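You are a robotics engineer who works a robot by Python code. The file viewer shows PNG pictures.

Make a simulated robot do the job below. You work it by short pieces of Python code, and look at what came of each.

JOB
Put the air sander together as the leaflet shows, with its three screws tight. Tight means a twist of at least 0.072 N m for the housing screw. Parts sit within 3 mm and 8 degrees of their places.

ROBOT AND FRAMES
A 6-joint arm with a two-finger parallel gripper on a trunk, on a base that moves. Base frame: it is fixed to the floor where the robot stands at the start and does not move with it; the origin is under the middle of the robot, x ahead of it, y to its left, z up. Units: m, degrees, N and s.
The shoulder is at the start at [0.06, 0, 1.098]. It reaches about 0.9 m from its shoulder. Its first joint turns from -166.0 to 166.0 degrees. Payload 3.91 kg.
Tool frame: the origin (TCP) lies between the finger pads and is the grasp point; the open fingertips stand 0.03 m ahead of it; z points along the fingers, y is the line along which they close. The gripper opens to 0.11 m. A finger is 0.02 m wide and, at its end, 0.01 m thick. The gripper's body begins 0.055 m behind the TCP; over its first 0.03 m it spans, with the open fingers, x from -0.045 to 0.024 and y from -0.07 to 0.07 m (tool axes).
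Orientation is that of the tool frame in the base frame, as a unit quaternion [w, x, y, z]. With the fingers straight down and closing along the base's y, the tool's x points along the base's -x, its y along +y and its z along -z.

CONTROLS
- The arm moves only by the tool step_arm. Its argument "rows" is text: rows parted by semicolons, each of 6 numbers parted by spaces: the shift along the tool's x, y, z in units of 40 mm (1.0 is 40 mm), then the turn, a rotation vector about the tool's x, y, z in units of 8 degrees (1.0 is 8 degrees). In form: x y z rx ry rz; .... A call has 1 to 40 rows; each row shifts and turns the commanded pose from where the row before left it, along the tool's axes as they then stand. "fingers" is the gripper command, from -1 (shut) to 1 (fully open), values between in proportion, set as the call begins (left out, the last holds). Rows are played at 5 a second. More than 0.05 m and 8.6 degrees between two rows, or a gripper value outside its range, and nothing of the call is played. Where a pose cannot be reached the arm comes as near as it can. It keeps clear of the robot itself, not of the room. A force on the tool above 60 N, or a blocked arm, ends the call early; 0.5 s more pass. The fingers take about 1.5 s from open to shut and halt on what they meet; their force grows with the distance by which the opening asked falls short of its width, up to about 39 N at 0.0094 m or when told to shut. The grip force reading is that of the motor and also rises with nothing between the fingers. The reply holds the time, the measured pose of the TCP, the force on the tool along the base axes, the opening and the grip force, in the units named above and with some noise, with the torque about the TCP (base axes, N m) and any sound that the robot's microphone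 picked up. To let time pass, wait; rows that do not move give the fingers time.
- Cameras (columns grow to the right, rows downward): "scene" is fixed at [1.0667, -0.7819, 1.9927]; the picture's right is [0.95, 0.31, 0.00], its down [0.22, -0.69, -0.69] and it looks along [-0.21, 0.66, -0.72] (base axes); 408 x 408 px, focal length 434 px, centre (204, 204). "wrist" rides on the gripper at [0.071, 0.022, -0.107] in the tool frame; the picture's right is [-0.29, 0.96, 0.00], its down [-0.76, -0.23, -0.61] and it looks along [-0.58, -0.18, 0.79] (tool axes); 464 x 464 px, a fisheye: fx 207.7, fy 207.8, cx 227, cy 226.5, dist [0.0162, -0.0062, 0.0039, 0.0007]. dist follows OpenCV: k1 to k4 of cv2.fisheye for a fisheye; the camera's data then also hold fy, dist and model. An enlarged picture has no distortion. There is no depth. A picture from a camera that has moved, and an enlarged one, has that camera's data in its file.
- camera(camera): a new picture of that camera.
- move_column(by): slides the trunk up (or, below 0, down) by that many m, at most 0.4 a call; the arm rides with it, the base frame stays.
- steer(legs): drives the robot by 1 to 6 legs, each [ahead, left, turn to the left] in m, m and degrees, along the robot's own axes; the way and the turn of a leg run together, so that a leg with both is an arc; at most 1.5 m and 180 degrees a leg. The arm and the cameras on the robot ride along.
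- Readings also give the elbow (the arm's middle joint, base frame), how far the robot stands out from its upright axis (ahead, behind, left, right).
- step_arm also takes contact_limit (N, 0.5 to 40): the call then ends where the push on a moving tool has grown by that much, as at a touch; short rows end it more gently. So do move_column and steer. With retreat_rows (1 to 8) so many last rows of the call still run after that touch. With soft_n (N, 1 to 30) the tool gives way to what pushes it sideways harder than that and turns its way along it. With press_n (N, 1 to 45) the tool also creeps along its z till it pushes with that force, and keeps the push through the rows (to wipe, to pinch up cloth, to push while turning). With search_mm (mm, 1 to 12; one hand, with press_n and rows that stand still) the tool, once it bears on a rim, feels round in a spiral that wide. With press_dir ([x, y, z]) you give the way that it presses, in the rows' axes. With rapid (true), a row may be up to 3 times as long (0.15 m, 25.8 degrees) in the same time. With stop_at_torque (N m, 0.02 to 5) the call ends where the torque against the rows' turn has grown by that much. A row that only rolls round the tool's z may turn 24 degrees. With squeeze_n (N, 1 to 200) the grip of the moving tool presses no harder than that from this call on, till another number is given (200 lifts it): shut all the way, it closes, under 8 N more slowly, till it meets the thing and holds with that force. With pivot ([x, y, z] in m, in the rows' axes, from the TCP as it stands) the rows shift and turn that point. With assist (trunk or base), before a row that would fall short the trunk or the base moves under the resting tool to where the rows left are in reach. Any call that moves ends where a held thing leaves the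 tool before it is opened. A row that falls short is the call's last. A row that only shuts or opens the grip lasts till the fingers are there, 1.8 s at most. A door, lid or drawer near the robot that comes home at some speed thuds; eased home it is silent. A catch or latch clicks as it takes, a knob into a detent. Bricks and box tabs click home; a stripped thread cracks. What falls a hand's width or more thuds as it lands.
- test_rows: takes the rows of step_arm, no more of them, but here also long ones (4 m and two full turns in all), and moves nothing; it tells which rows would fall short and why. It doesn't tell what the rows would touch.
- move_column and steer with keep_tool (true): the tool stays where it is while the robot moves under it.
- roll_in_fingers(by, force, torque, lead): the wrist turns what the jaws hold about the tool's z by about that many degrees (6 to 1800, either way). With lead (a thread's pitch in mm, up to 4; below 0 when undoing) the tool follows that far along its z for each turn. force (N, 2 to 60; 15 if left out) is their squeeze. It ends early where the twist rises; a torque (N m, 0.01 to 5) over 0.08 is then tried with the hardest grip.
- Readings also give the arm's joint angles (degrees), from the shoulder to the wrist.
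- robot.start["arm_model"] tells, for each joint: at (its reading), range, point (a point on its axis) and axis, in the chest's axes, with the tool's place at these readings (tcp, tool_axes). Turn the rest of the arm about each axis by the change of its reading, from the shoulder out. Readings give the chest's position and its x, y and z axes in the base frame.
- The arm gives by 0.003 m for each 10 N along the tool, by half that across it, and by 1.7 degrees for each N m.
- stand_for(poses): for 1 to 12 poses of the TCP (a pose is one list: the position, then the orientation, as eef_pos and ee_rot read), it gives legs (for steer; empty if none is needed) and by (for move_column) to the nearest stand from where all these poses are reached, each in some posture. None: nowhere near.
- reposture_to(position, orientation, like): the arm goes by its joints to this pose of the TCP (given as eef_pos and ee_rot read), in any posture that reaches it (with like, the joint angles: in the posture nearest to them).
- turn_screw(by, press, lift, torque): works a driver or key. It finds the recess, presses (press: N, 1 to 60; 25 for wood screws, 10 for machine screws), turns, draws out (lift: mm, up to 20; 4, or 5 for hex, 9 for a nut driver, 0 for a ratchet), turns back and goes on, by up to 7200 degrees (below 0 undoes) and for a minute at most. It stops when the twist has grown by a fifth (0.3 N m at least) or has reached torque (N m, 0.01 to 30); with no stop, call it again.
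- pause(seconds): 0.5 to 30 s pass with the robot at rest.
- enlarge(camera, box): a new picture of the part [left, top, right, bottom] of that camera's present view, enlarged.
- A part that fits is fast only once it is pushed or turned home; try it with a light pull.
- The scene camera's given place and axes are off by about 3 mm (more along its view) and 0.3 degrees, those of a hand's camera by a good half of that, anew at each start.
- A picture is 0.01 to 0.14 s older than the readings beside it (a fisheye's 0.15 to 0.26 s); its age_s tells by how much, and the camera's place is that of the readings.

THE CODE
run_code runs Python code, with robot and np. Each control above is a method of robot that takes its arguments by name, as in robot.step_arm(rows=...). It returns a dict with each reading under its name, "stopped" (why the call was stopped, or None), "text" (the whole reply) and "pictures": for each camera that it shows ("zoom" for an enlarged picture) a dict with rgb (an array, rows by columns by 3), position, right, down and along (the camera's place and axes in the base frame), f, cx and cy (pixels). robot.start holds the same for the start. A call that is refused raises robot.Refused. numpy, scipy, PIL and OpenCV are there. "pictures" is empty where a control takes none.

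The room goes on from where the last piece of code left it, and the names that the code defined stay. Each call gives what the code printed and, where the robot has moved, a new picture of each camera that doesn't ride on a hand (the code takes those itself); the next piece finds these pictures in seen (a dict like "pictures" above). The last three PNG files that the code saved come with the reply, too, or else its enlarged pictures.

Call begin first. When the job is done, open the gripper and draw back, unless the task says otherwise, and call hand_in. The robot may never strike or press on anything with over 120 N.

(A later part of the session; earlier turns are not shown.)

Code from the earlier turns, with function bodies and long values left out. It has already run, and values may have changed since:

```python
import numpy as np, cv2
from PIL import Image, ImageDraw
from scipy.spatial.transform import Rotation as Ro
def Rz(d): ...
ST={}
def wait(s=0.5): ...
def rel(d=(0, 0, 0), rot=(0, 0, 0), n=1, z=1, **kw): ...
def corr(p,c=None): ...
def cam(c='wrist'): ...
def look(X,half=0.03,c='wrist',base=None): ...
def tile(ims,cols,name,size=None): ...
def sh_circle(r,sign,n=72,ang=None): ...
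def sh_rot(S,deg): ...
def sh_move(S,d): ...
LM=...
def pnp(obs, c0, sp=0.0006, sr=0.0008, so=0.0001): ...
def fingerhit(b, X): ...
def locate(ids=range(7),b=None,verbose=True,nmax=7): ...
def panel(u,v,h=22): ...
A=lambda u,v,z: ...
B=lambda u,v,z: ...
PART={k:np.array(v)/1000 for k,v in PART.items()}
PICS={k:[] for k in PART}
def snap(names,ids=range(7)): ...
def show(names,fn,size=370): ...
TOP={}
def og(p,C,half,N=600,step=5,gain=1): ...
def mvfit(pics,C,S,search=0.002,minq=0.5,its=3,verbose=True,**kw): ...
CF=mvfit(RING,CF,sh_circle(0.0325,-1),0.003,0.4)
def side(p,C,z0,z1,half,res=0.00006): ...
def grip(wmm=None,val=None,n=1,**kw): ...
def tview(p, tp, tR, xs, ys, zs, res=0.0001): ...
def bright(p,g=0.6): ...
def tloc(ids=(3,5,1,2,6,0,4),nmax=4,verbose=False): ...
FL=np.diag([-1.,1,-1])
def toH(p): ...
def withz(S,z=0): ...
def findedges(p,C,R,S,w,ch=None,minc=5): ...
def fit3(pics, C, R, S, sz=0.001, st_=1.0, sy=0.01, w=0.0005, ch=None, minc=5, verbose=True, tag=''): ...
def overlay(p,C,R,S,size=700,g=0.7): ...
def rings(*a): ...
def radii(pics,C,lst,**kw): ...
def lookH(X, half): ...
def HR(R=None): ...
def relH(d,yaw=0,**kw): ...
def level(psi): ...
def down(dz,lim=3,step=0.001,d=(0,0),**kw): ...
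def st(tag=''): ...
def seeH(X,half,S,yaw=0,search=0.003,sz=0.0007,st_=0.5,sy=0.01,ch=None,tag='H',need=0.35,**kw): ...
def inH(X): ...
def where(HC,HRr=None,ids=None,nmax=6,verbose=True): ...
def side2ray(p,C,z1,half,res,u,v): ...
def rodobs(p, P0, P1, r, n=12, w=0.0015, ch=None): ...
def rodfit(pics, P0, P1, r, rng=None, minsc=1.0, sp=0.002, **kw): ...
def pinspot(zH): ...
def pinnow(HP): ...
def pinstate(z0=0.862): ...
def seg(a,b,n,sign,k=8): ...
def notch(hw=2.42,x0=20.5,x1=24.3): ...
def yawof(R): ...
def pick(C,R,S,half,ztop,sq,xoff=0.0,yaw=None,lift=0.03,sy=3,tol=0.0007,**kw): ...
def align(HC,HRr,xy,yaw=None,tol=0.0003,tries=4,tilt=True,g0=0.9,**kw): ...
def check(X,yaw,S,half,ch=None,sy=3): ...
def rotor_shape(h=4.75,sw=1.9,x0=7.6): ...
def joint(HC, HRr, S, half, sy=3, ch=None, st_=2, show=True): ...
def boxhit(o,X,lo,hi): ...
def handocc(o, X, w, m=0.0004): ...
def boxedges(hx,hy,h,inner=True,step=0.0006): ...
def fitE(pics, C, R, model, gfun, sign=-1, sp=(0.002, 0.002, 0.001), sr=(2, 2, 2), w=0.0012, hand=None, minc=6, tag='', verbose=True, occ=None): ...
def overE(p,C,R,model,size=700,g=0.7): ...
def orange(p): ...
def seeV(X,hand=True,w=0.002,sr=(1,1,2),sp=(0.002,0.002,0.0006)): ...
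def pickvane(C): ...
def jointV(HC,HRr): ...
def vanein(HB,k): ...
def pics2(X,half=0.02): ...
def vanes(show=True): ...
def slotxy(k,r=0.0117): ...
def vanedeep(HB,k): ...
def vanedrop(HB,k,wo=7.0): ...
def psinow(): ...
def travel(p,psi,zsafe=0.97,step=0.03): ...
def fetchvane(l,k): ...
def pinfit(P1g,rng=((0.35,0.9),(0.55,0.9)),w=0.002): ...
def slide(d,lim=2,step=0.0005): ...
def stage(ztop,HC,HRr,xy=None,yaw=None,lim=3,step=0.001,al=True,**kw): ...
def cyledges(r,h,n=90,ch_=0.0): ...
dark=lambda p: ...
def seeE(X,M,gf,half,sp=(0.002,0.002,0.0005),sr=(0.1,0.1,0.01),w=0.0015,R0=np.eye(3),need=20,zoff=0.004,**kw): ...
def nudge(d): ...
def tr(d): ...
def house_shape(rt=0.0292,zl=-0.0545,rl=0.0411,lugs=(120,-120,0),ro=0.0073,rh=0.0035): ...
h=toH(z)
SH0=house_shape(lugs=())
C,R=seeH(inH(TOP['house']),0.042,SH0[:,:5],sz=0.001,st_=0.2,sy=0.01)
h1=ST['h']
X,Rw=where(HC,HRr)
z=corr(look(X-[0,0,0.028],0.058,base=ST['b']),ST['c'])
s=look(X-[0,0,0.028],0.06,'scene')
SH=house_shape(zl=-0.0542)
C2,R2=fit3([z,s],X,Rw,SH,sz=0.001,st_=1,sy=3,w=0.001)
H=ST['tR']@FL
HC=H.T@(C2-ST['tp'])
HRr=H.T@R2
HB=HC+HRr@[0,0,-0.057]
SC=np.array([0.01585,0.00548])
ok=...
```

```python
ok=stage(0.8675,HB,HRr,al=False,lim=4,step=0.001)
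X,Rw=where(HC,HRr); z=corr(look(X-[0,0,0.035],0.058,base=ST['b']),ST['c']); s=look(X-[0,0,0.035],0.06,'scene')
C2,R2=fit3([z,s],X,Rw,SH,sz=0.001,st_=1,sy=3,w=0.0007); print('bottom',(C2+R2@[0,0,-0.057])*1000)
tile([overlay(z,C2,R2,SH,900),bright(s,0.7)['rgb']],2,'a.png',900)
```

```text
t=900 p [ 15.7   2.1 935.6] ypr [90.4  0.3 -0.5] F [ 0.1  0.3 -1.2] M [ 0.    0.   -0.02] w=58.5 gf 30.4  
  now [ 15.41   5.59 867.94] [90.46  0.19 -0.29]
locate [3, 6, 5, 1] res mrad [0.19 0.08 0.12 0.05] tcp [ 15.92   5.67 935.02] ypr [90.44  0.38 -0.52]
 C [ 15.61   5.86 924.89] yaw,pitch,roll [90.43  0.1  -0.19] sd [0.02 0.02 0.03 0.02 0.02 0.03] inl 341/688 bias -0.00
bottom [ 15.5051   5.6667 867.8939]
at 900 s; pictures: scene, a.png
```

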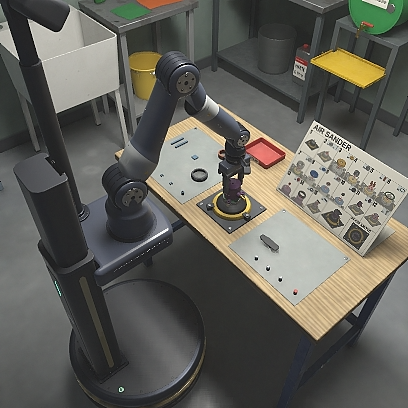

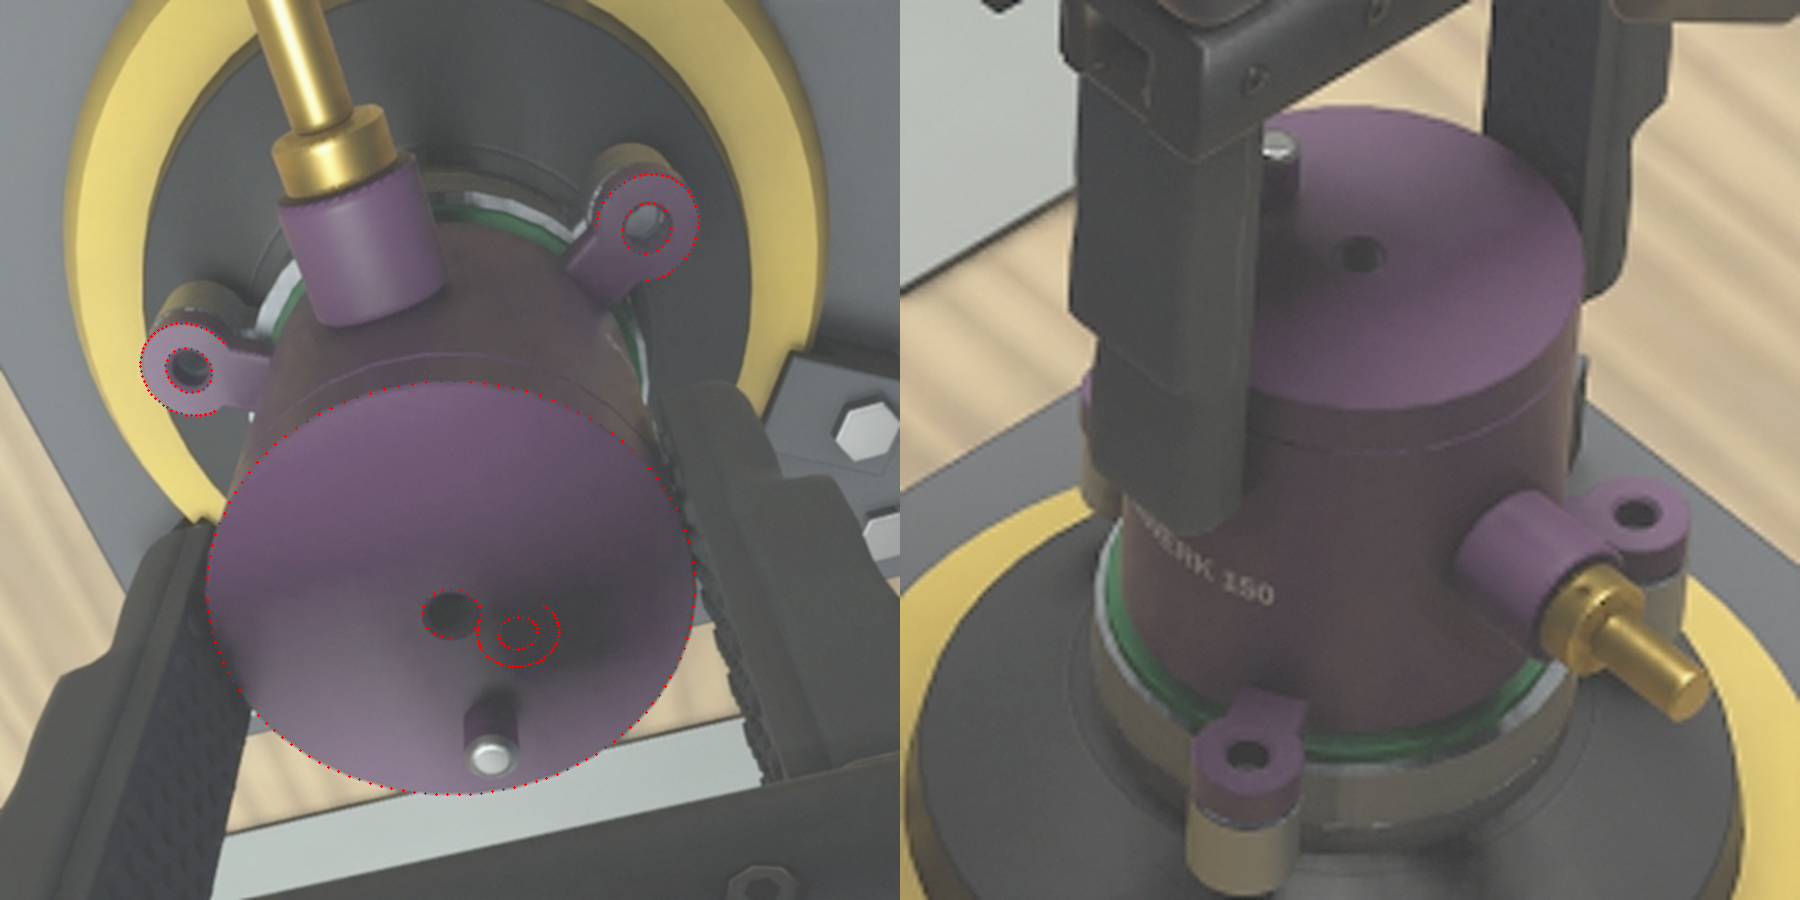

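```python
H=ST['tR']@FL; HC=H.T@(C2-ST['tp']); HRr=H.T@R2; HB=HC+HRr@[0,0,-0.057]
X,Rw=align(HB,HRr,CF,None,tries=4,tol=0.0002,g0=0.8,tilt=False)
r=down(0.005,lim=7,step=0.0005); print(r['stopped']); wait(); st()
X,Rw=where(HB,HRr); print(X*1000,Ro.from_matrix(Rw).as_euler('zyx',degrees=True))
_=pics2(np.r_[CF[:2],0.88],0.058)
```

```text
part [ 15.51   5.67 867.9 ] ypr [90.43  0.1  -0.19] err [ 0.52 -0.08]
  part [ 16.2    5.95 867.15] ypr [90.41  0.11 -0.21] err [-0.18 -0.36]
  part [ 15.92   4.84 867.19] ypr [90.42  0.12 -0.12] err [0.11 0.74]
  part [ 16.29   5.75 867.19] ypr [90.42  0.08 -0.12] err [-0.26 -0.17]
stopped in row 7: the force on the tool changed by as much as was asked; the commanded pose now lies on the row's line, as far along as the tool got
 t=907 p [ 16.1   3.7 934.1] ypr [90.4  0.1 -0. ] F [-0.1  0.1 -1.2] M [ 0.    0.05 -0.01] w=58.5 gf 30.8  
locate [3, 6, 5, 1] res mrad [0.14 0.04 0.12 0.02] tcp [ 16.39   4.61 934.04] ypr [90.45  0.14 -0.25]
[ 16.267    4.9191 866.9151] [90.4453 -0.1435  0.0751]
at 907 s; pictures: scene, a.png
```

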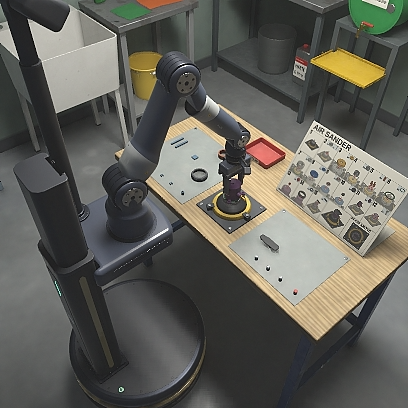

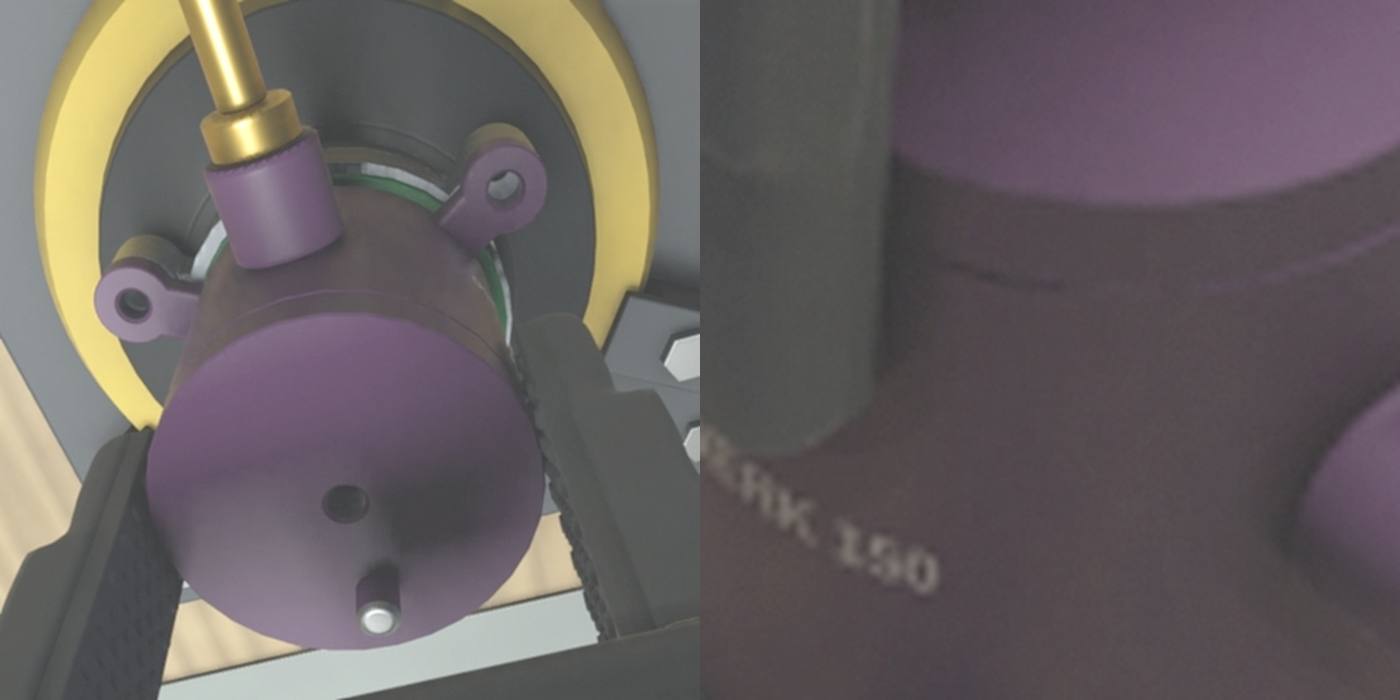

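```python
for i in range(6):
    X,Rw=where(HB,HRr,verbose=False); e=(CF-X)[:2]; print(np.round(X*1000,2),np.round(e*1000,2),round(yawof(Rw),2))
    if np.linalg.norm(e)<0.00022: break
    nudge(np.r_[e*0.6,0]); st()
```

```text
[ 16.27   4.92 866.91] [-0.24  0.66] 90.45
 t=908 p [ 16.    4.1 933.9] ypr [90.4  0.1 -0.1] F [-0.  -0.2  0.1] M [-0.03 -0.03  0.03] w=58.5 gf 29.9  
[ 16.21   5.32 866.73] [-0.18  0.26] 90.45
 t=910 p [ 16.5   4.1 933.8] ypr [90.4  0.1 -0. ] F [-0.2 -0.  -1.1] M [-0.01  0.    0.01] w=58.5 gf 31.0  
[ 15.85   5.64 867.01] [ 0.18 -0.06] 90.44
at 910 s; pictures: scene, 2983_zoom.png, 2984_zoom.png, 2985_zoom.png
```

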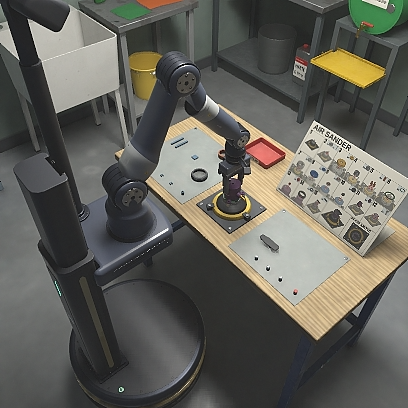

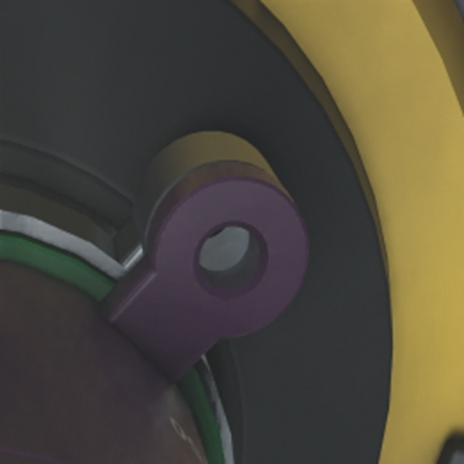

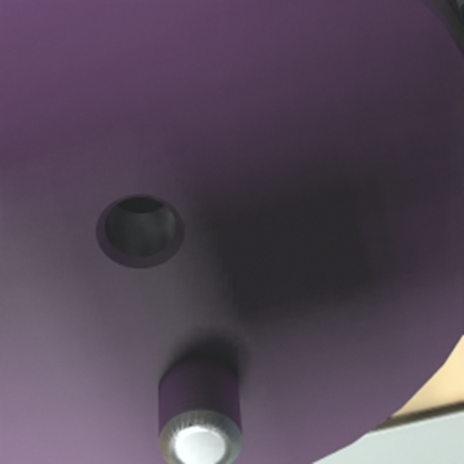

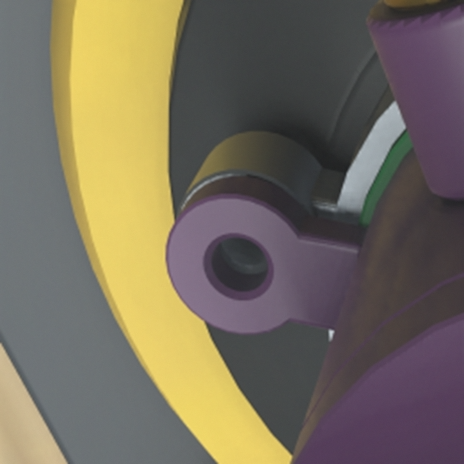

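```python
LID=[2,3,6,5,4,0,1]
grip(72); wait(); st()
rel((0,0,0.055),n=6); grip(110); wait(); st()
LUGXY=LM[7:10,:2].copy()
ims=[]; HV=[]
for i,psi in [(0,90),(1,90),(2,90)]:
    L=np.r_[LUGXY[i],0.8697]
    travel(np.r_[LUGXY[i],0.985]-Rz(psi)@[-0.0735,0.023,0],psi,zsafe=0.985); wait(); tloc(LID,6,True)
    z=corr(look(L,0.012,base=ST['b']),ST['c']); ims.append(og(bright(z,0.5),L,0.008,600,1)); HV.append(corr(look(np.r_[CF[:2],0.89],0.058,base=ST['b']),ST['c']))
C2,R2=fit3(HV,np.r_[CF[:2],0.9238],Rz(90.4),SH,sz=0.001,st_=1,sy=3,w=0.0007,tag='housing')
tile(ims,3,'a.png')
```

```text
t=911 p [ 16.7   4.8 933.9] ypr [90.4  0.1 -0.1] F [-0.   0.  -0.1] M [ 0.01 -0.01 -0.02] w=71.3 gf 0.0  
 t=914 p [ 17.8   5.4 989.2] ypr [90.4  0.1 -0.1] F [-0.1  0.4 -0.2] M [ 0.01 -0.02 -0.01] w=109.6 gf 0.1  
locate [2, 6, 4, 0] res mrad [0.02 0.03 0.01 0.01] tcp [ 39.08 122.86 985.51] ypr [89.92  0.07 -0.2 ]
locate [2, 6, 5, 4, 0, 1] res mrad [0.02 0.03 0.02 0.06 0.03 0.05] tcp [ 75.1   58.99 984.82] ypr [89.95 -0.07  0.25]
locate [2, 3, 6, 5, 4, 0] res mrad [0.03 0.06 0.01 0.03 0.   0.02] tcp [  3.07  58.46 986.53] ypr [89.95  0.1  -0.16]
housing C [ 15.81   6.19 923.93] yaw,pitch,roll [90.56 -0.   -0.03] sd [0.02 0.02 0.04 0.02 0.02 0.02] inl 677/1032 bias 0.00
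at 923 s; pictures: scene, a.png
```

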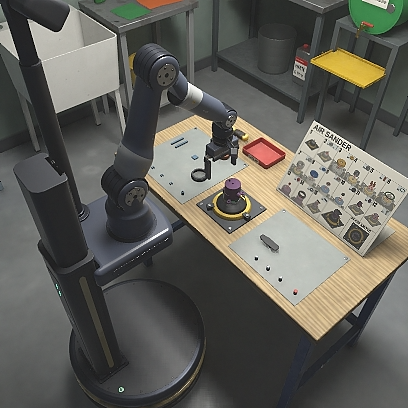

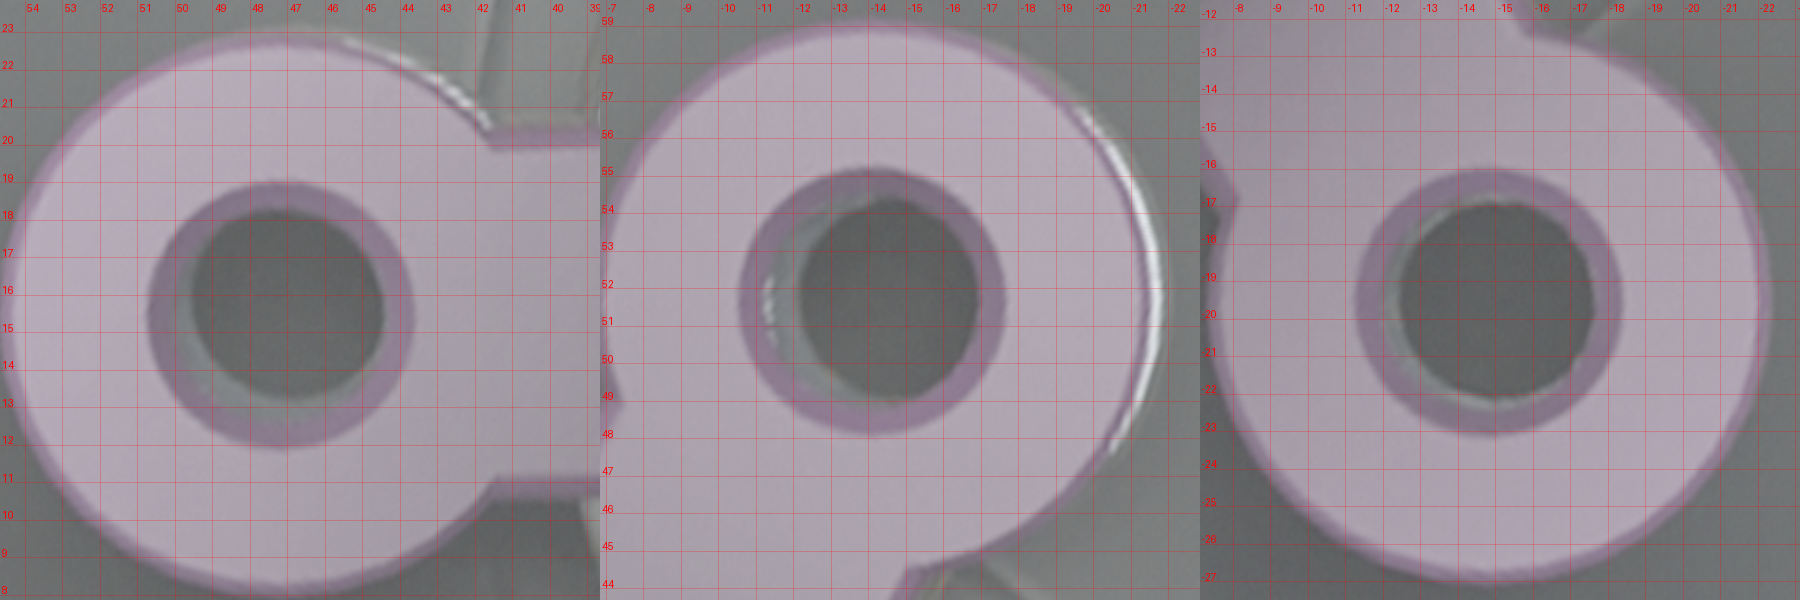

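```python
HOUSE=(C2,yawof(R2))
SS=rings((3.65,0),(2.9,0))
SCR={}
for n in('s1','s2','s3'):
    SCR[n]=mvfit(PICS[n],[-0.0835,PART[n][1],0.8195],SS,0.002,0.3,grow=False)
Ch=mvfit(PICS['s1'],SCR['s1']-[0,0,0.0035],sh_circle(0.0059,0),0.001,0.3,ch=(-1,0,1))
grip(22)
travel([SCR['s1'][0],SCR['s1'][1],0.865],0,zsafe=0.975); wait(); st()
z=lookH(inH(SCR['s1'])-[0,0,0.005],0.014); h=toH(z); s=look(SCR['s1'],0.04,'scene')
tile([bright(h,0.6)['rgb'],np.array(side(bright(s,0.6),SCR['s1'],0.798,0.826,0.014,0.00005))],2,'a.png',800)
```

```text
[ -83.31 -230.43  819.39] n 4 err [0.09 0.02 0.05 0.09] grow 0.0 turn 0.0
[ -83.09 -285.59  819.4 ] n 4 err [0.13 0.04 0.05 0.12] grow 0.0 turn 0.0
[ -82.91 -340.84  819.38] n 3 err [0.14 0.03 0.13] grow 0.0 turn 0.0
[ -83.3  -230.44  814.93] n 4 err [0.12 0.02 0.06 0.07] grow 0.22 turn 0.0
 t=931 p [ -83.4 -228.7  866.6] ypr [-0.1 -0.4 -0.1] F [-0.1 -0.2  0.2] M [-0.01  0.   -0.01] w=21.7 gf 0.0
at 931 s; pictures: scene, a.png
```

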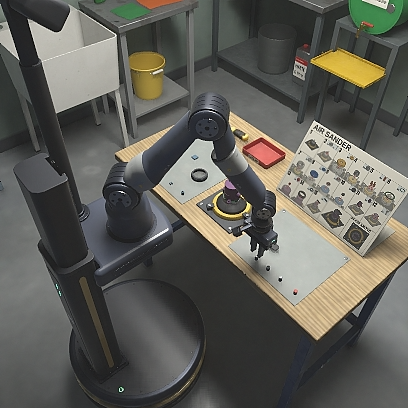

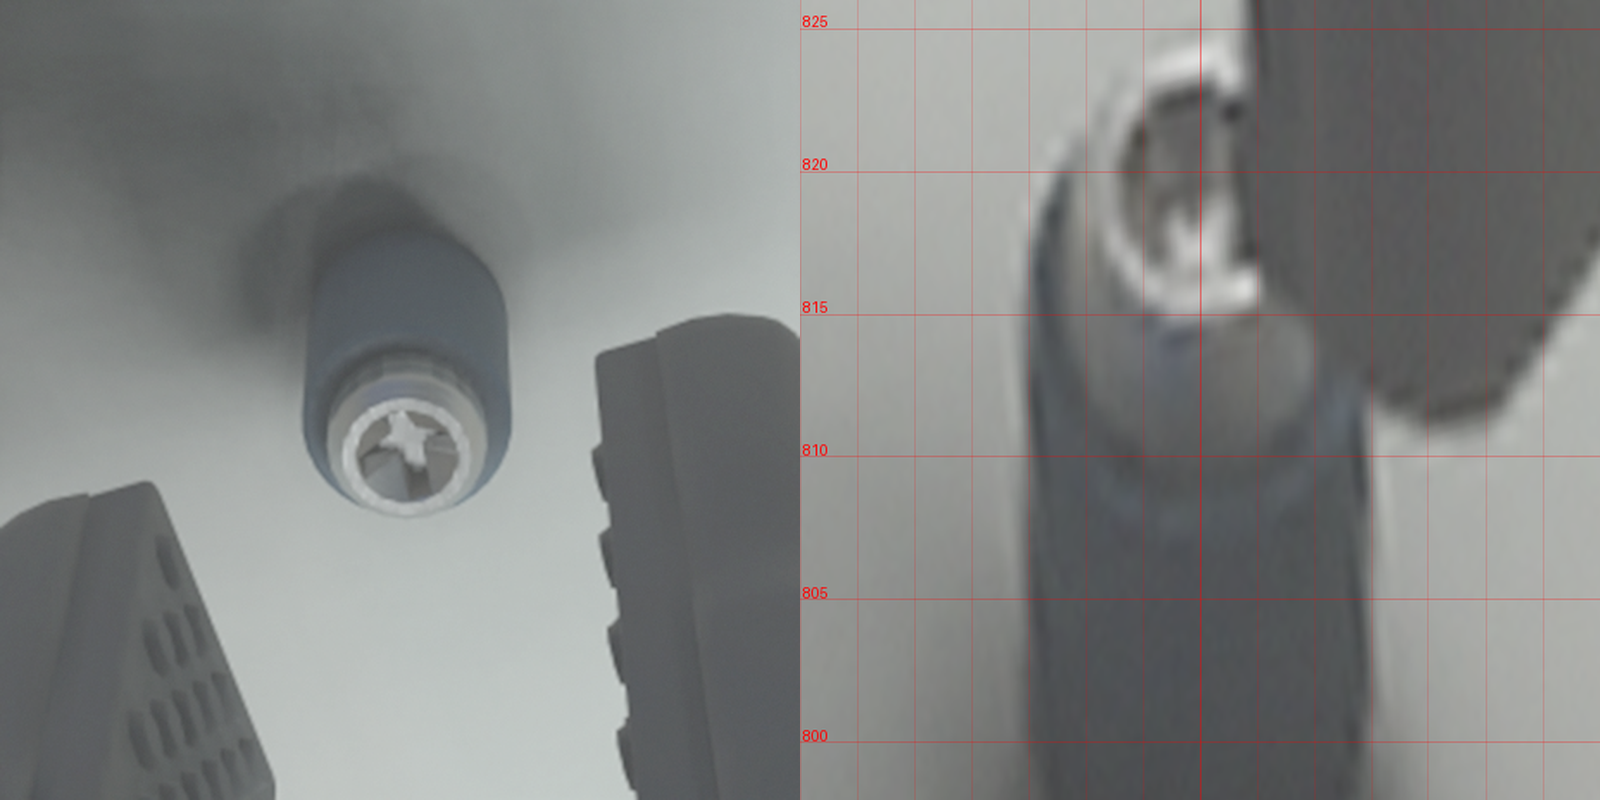

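```python
import inspect
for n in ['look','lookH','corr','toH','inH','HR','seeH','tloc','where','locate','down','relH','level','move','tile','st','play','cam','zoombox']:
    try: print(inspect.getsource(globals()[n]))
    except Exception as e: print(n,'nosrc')
st()
w=cam('wrist'); s=cam('scene')
Image.fromarray(w['rgb']).resize((928,928),Image.LANCZOS).save('w.png')
Image.fromarray(s['rgb']).resize((1020,1020),Image.LANCZOS).save('s.png')
print(SCR)
z=look(np.array(SCR[0] if not isinstance(SCR,dict) else list(SCR.values())[0]),0.02)
Image.fromarray(z['rgb']).resize((800,800),Image.LANCZOS).save('z.png')
```

```text
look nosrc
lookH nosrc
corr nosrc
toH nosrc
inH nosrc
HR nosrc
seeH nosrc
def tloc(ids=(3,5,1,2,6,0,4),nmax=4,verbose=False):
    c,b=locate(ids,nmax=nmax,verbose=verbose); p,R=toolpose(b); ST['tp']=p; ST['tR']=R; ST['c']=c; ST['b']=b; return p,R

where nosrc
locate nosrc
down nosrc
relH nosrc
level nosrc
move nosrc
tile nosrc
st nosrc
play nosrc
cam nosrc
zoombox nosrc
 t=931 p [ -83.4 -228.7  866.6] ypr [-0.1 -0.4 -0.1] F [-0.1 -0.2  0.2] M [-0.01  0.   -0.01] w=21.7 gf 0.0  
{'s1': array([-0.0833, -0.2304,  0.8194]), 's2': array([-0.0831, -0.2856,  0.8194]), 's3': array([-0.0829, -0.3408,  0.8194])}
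at 931 s; pictures: w.png, s.png, z.png
```

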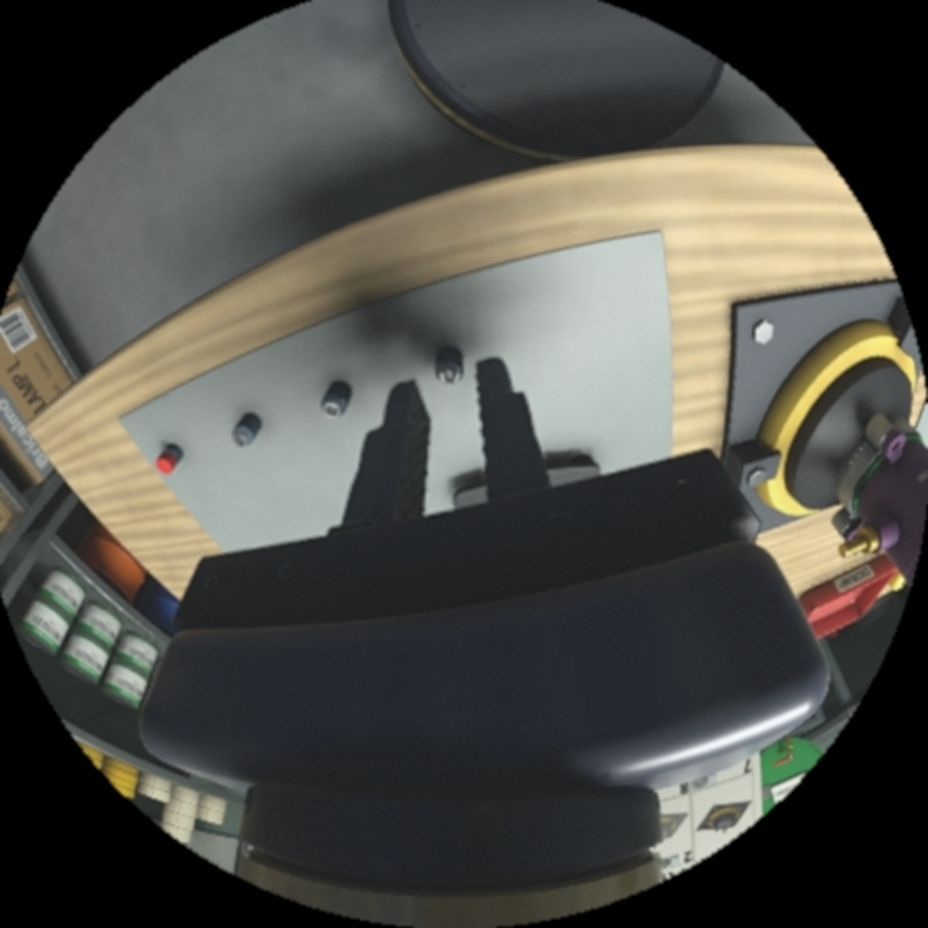

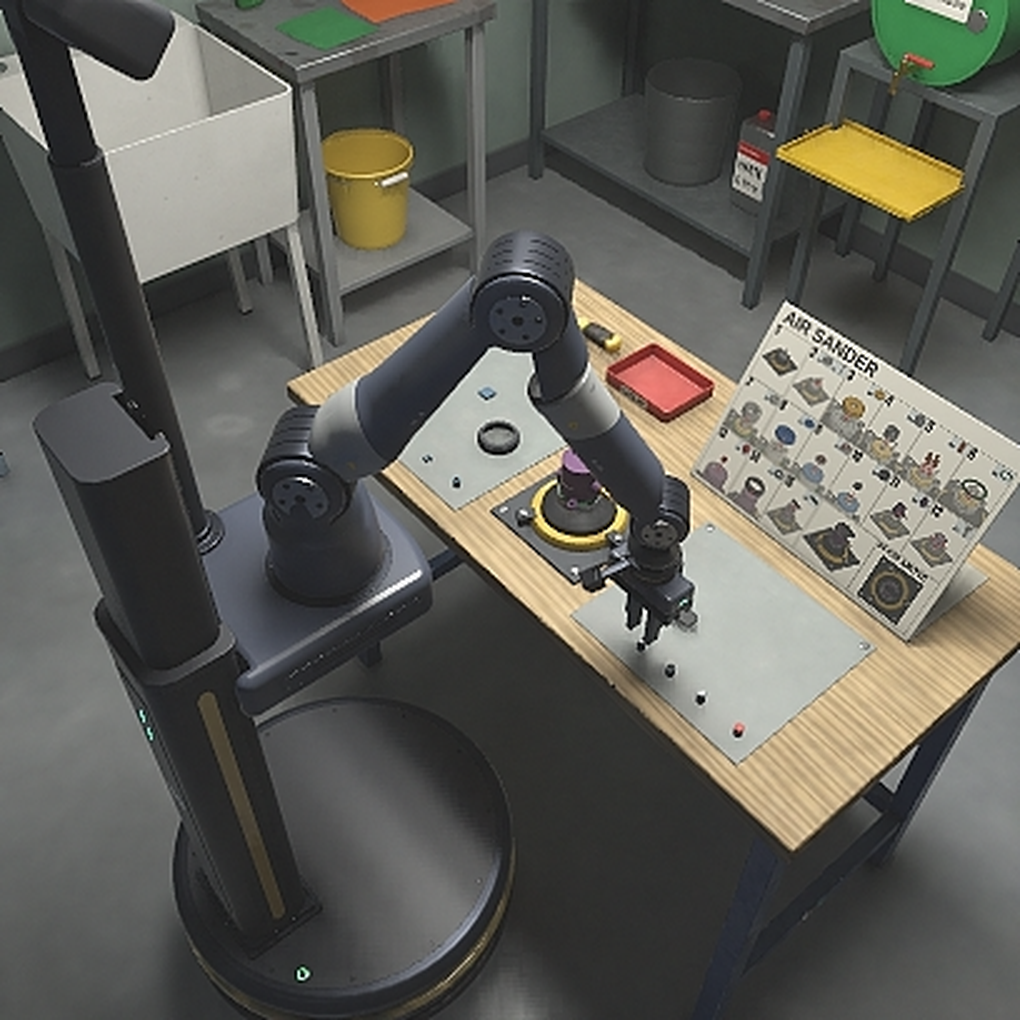

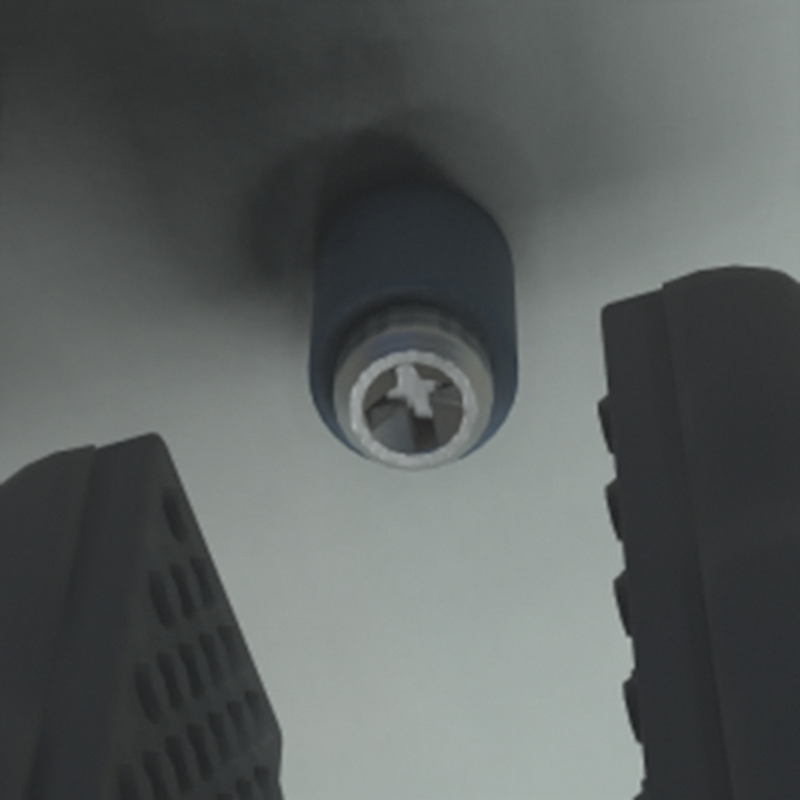

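```python
SS=rings((3.65,0),(2.9,0)) if 'SS' not in globals() else SS
print(type(SS), [np.shape(x) for x in SS] if isinstance(SS,(tuple,list)) else np.shape(SS))
wait(); st()
X0=SCR['s1']-ST['p']
print(X0*1000)
C,R=seeH(X0,0.012,SS,sz=0.0004,st_=0.3)
print(C*1000)
```

```text
<class 'numpy.ndarray'> (144, 5)
 t=932 p [ -83.4 -228.7  866.6] ypr [-0.1 -0.3 -0. ] F [-0.2 -0.   0.3] M [ 0.03 -0.01 -0.01] w=21.7 gf 0.1  
[  0.041   -1.7407 -47.2053]
H C [  0.49  -1.43 -47.52] yaw,pitch,roll [-0.    0.19  0.06] sd [0.13 0.04 0.28 0.27 0.26 0.01] inl 137/144 bias 0.00
[  0.4946  -1.4281 -47.5173]
at 932 s; pictures: scene, 3048_zoom.png
```

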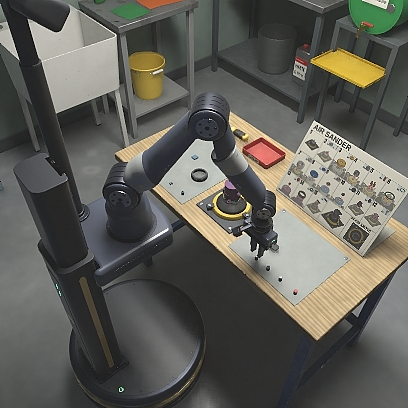

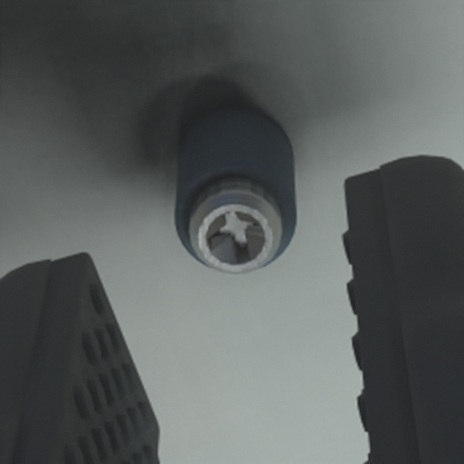

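```python
grip(16); wait(); st()
C,R=seeH(C,0.012,SS,sz=0.0003,st_=0.3)
relH([C[0]-0.0025,C[1]-0.00015,C[2]+0.0277],0,n=4,contact_limit=4); wait(); st(str(ST['r']['stopped']))
C,R=seeH([0.0025,0,-0.0277],0.012,SS,sz=0.0004,st_=0.3)
z=lookH(C,0.012); Image.fromarray(bright(z,0.7)['rgb']).resize((800,800),Image.LANCZOS).save('z.png')
```

```text
t=933 p [ -83.4 -228.7  866.7] ypr [-0.1 -0.3 -0. ] F [ 0.  -0.2 -0.2] M [0.02 0.01 0.01] w=15.6 gf 0.0  
H C [  0.55  -1.44 -47.86] yaw,pitch,roll [-0.    0.19  0.05] sd [0.12 0.04 0.24 0.28 0.26 0.01] inl 131/144 bias -0.00
None t=935 p [ -84.3 -231.4  846.8] ypr [-0.1 -0.3 -0. ] F [-0.4 -0.   0.3] M [ 0.02  0.04 -0.03] w=15.6 gf 0.1  
H C [  2.08   0.52 -27.55] yaw,pitch,roll [-0.   -0.11 -0.09] sd [0.15 0.05 0.27 0.27 0.26 0.01] inl 127/144 bias 0.00
at 935 s; pictures: scene, z.png
```

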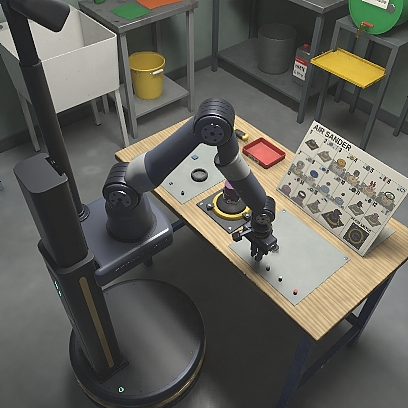

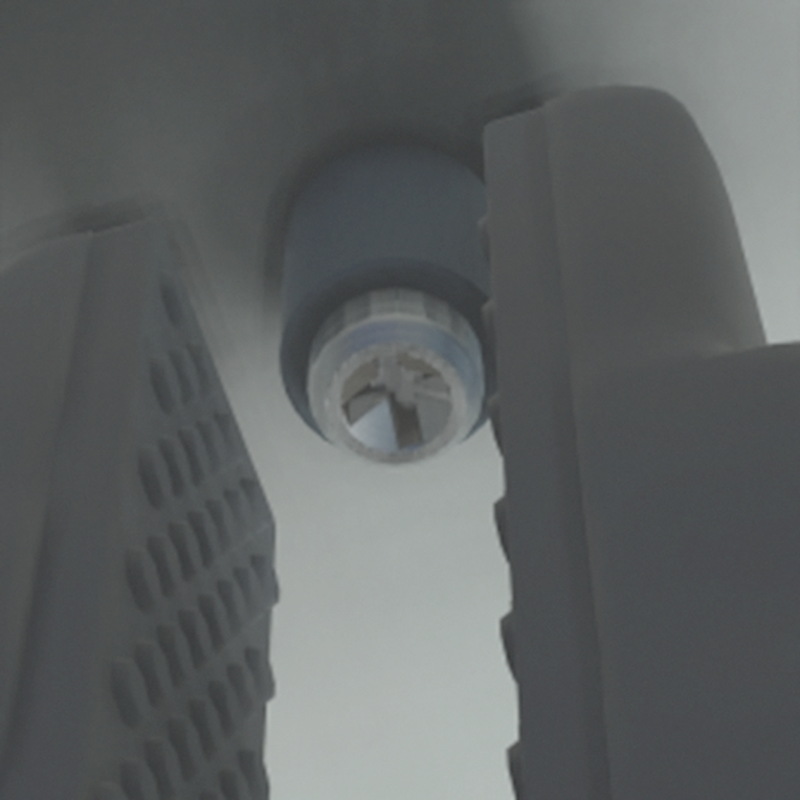

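```python
grip(val=-1,squeeze_n=14); wait(); st()
z=lookH(C,0.012); Image.fromarray(bright(z,0.7)['rgb']).resize((800,800),Image.LANCZOS).save('z.png')
C1,R1=seeH(C,0.012,SS,sz=0.0004,st_=1,need=0.2)
```

```text
t=936 p [ -84.4 -230.9  847. ] ypr [-0.1 -0.4  0. ] F [-1.4  0.8  0.1] M [ 0.03  0.12 -0.01] w=12.3 gf 16.2  
H C [  1.93  -0.06 -27.59] yaw,pitch,roll [ 0.    0.12 -0.06] sd [0.18 0.06 0.32 0.53 0.46 0.01] inl 111/144 bias -0.00
at 936 s; pictures: scene, z.png
```

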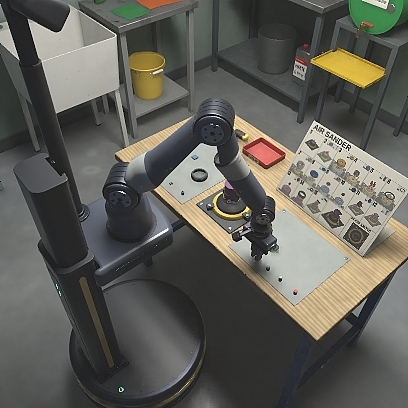

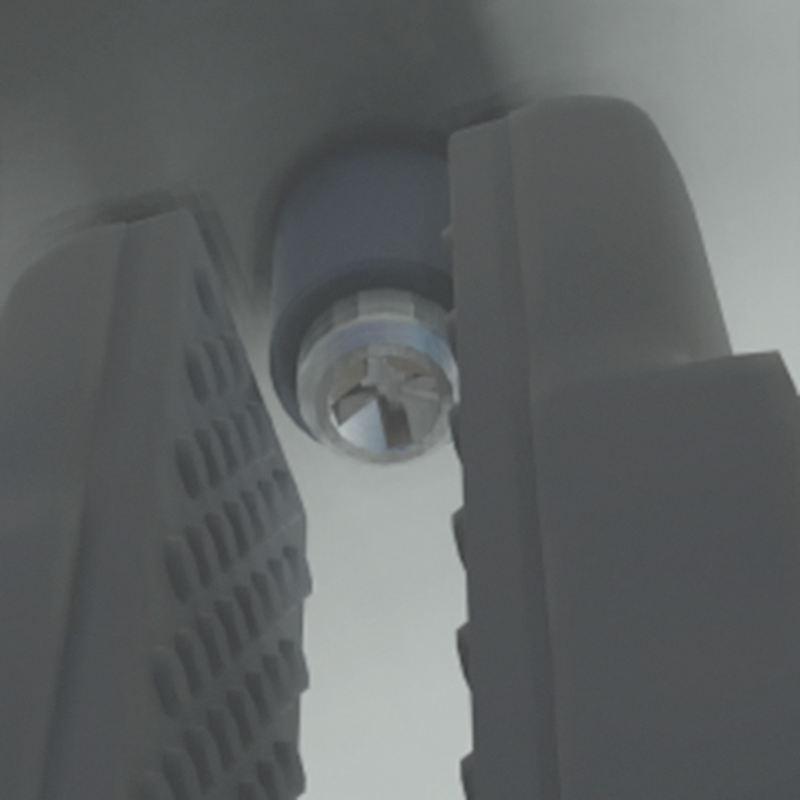

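```python
grip(16); wait(); st()
nudge([0,0,0.0007]); st()
C,R=seeH(C1+[0,0,-0.0007],0.012,SS,sz=0.0004,st_=0.3)
grip(val=-1,squeeze_n=14); wait(); st()
z=lookH(C,0.012); Image.fromarray(bright(z,0.7)['rgb']).resize((800,800),Image.LANCZOS).save('z.png')
C1,R1=seeH(C,0.012,SS,sz=0.0004,st_=1,need=0.2)
```

```text
t=938 p [ -84.  -230.3  846.3] ypr [ 0.1 -0.  -0.2] F [ 0.   0.2 -0.4] M [0.02 0.04 0.02] w=15.8 gf 0.0  
 t=940 p [ -85.7 -231.2  846.3] ypr [ 0.1 -0.  -0.2] F [-0.1 -0.3  0.1] M [ 0.   -0.02  0.01] w=15.8 gf 0.1  
H C [  3.43   0.07 -27.94] yaw,pitch,roll [-0.   -0.18 -0.11] sd [0.16 0.05 0.28 0.27 0.26 0.01] inl 113/144 bias -0.00
 t=941 p [ -85.3 -231.1  845.9] ypr [ 0.1  0.1 -0.2] F [-1.7  1.   0.1] M [0.02 0.   0.  ] w=12.4 gf 14.8  
H C [  3.01  -0.12 -27.57] yaw,pitch,roll [-0.   -0.61 -0.23] sd [0.18 0.06 0.32 0.55 0.47 0.01] inl 106/144 bias -0.00
at 941 s; pictures: scene, z.png
```

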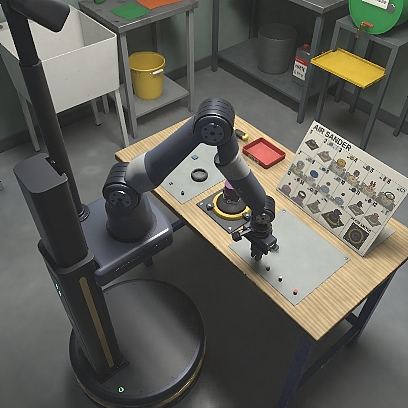

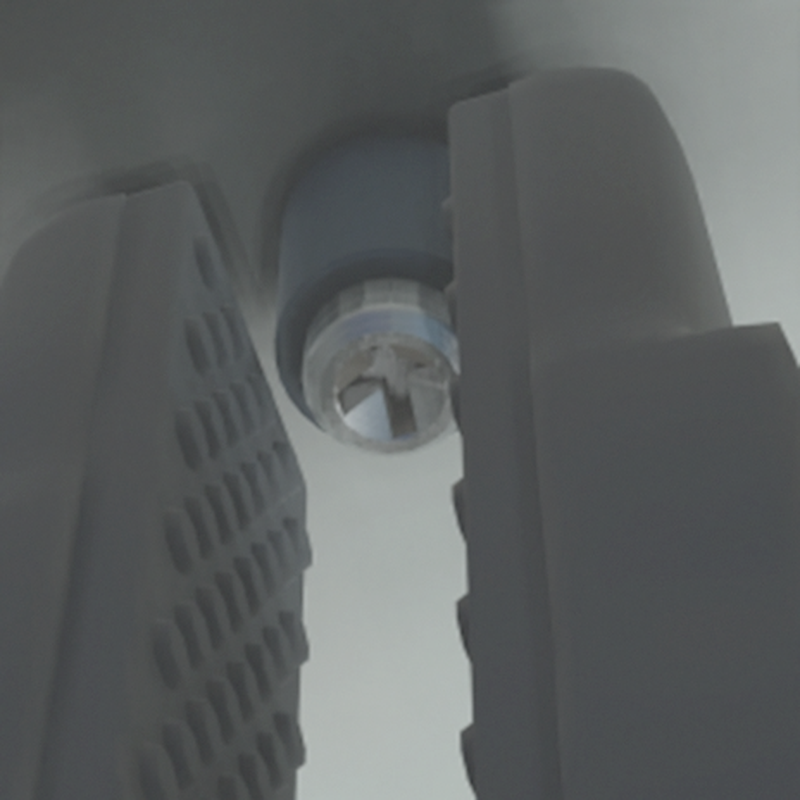

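```python
grip(16); wait(); st()
rel((0,0,0.003),n=2); wait(); st()
grip(11.0); wait(); st()
C,R=seeH([0.003,0,-0.0306],0.012,SS,sz=0.0004,st_=0.3,need=0.2)
z=lookH(C,0.012); Image.fromarray(bright(z,0.7)['rgb']).resize((800,800),Image.LANCZOS).save('z.png')
```

```text
t=942 p [ -85.  -231.3  845.8] ypr [ 0.1  0.2 -0. ] F [ 0.1 -0.3 -0.2] M [ 0.02 -0.03 -0.01] w=16.1 gf 0.1  
 t=943 p [ -85.2 -230.4  849.3] ypr [ 0.1  0.2 -0. ] F [-0.2  0.  -0.1] M [-0.   -0.01  0.  ] w=16.1 gf 0.1  
 t=944 p [ -85.4 -231.1  850. ] ypr [-0.1 -0.1 -0.5] F [ 0.1 -0.3  0.2] M [-0.01 -0.01 -0.02] w=13.1 gf 0.1  
H C [  2.16   0.21 -30.62] yaw,pitch,roll [-0.   -0.11 -0.05] sd [0.16 0.05 0.28 0.27 0.26 0.01] inl 117/144 bias 0.00
at 944 s; pictures: scene, z.png
```

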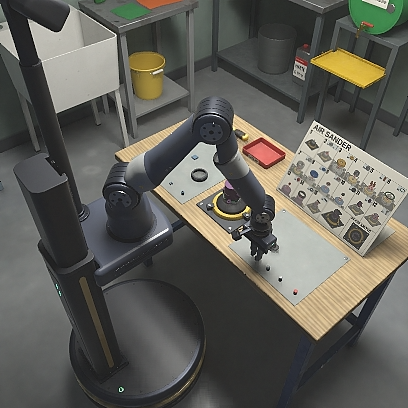

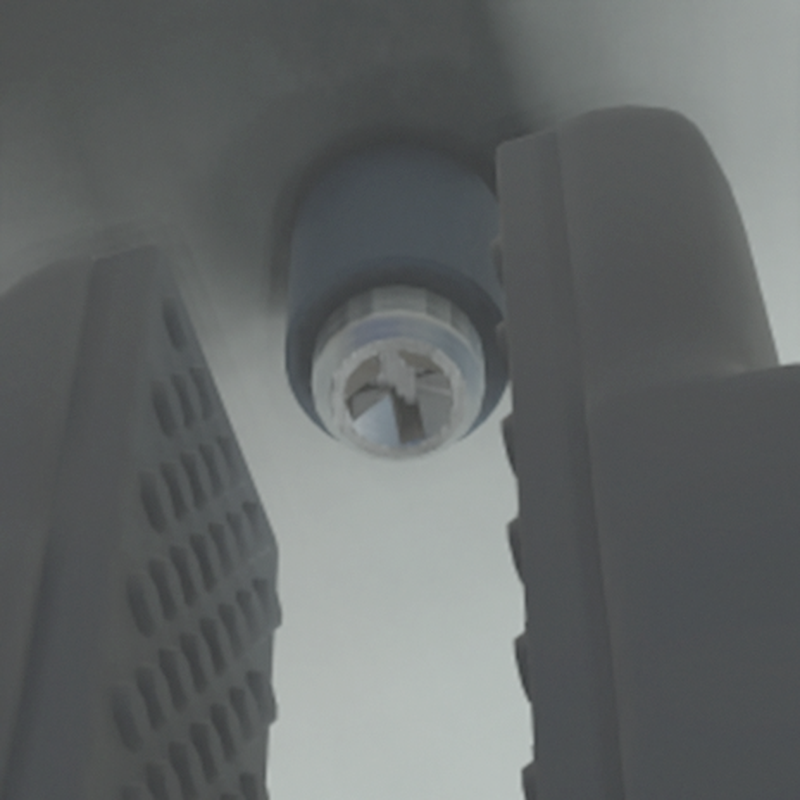

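```python
wait(1); st(); print(ST['r']['text'])
z=lookH(C,0.012); Image.fromarray(bright(z,0.7)['rgb']).resize((800,800),Image.LANCZOS).save('z.png')
C,R=seeH([0.003,0,-0.0306],0.012,SS,sz=0.0004,st_=0.3,need=0.2)
```

```text
t=945 p [ -85.4 -231.1  849.8] ypr [-0.  -0.1 -0.3] F [ 0.2 -0.  -0.1] M [-0.02 -0.01  0.01] w=10.9 gf 0.1  
clock: 945.1
eef_pos: [0.969, 0.1166, 0.8498]
ee_rot: [0.002, -0.483, 0.875, -0.002]
wrist_force: [-0.5, 0.1, 0.1]
mean force: [0.14, 0.14, -0.14]
moment: [0.0, -0.02, 0.01]
grip_width: 0.0109
gripper_force: 0.1
joint angles: [46.6, 50.0, 0.0, 97.5, -0.3, 32.2, -46.6]
elbow: [0.8134, 0.0884, 1.3548]
trunk travel left (down, up): [-0.538, 0.052]
robot x, y, heading: [0.5276, -0.0108, 57.7]
stands out: [0.405, 0.296, 0.296, 0.361]
chest position: [0.5277, -0.0118, 1.0982]
chest axes: [[0.5364, 0.844, -0.0005], [-0.844, 0.5364, 0.0004], [0.0006, 0.0002, 1.0]]
H C [  2.51   0.05 -30.52] yaw,pitch,roll [-0.   -0.21 -0.08] sd [0.16 0.05 0.28 0.27 0.26 0.01] inl 112/144 bias -0.00
at 945 s; pictures: scene, z.png
```

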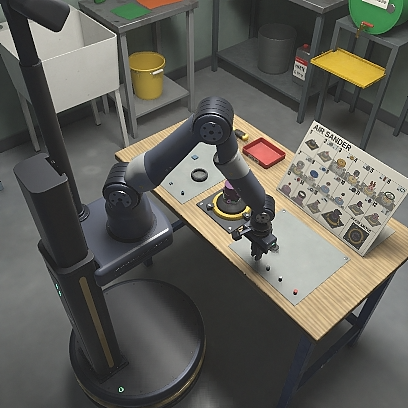

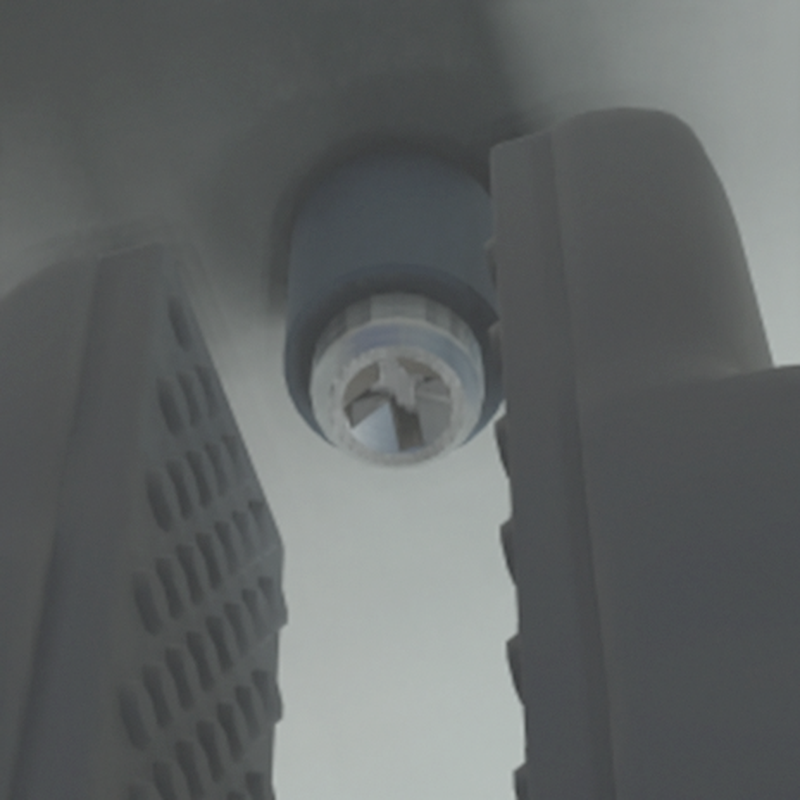

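```python
ims=[]
for i in range(3):
    wait(1); st()
    z=lookH(np.array([0.0025,0,-0.0305]),0.012); ims.append(bright(z,0.7)['rgb']); print(z.get('age_s'))
tile(ims,3,'a.png',600)
```

```text
t=946 p [ -85.4 -231.1  849.7] ypr [-0.  -0.1 -0.3] F [ 0.2 -0.   0.3] M [0.04 0.01 0.  ] w=10.9 gf 0.0  
0.229
 t=947 p [ -85.4 -231.1  849.7] ypr [-0.  -0.1 -0.3] F [-0.1  0.4 -0. ] M [0.   0.   0.01] w=10.9 gf 0.1  
0.23
 t=948 p [ -85.4 -231.1  849.7] ypr [-0.  -0.1 -0.3] F [-0.1  0.3  0.2] M [ 0.02  0.   -0.02] w=10.9 gf 0.0  
0.231
at 948 s; pictures: scene, a.png
```

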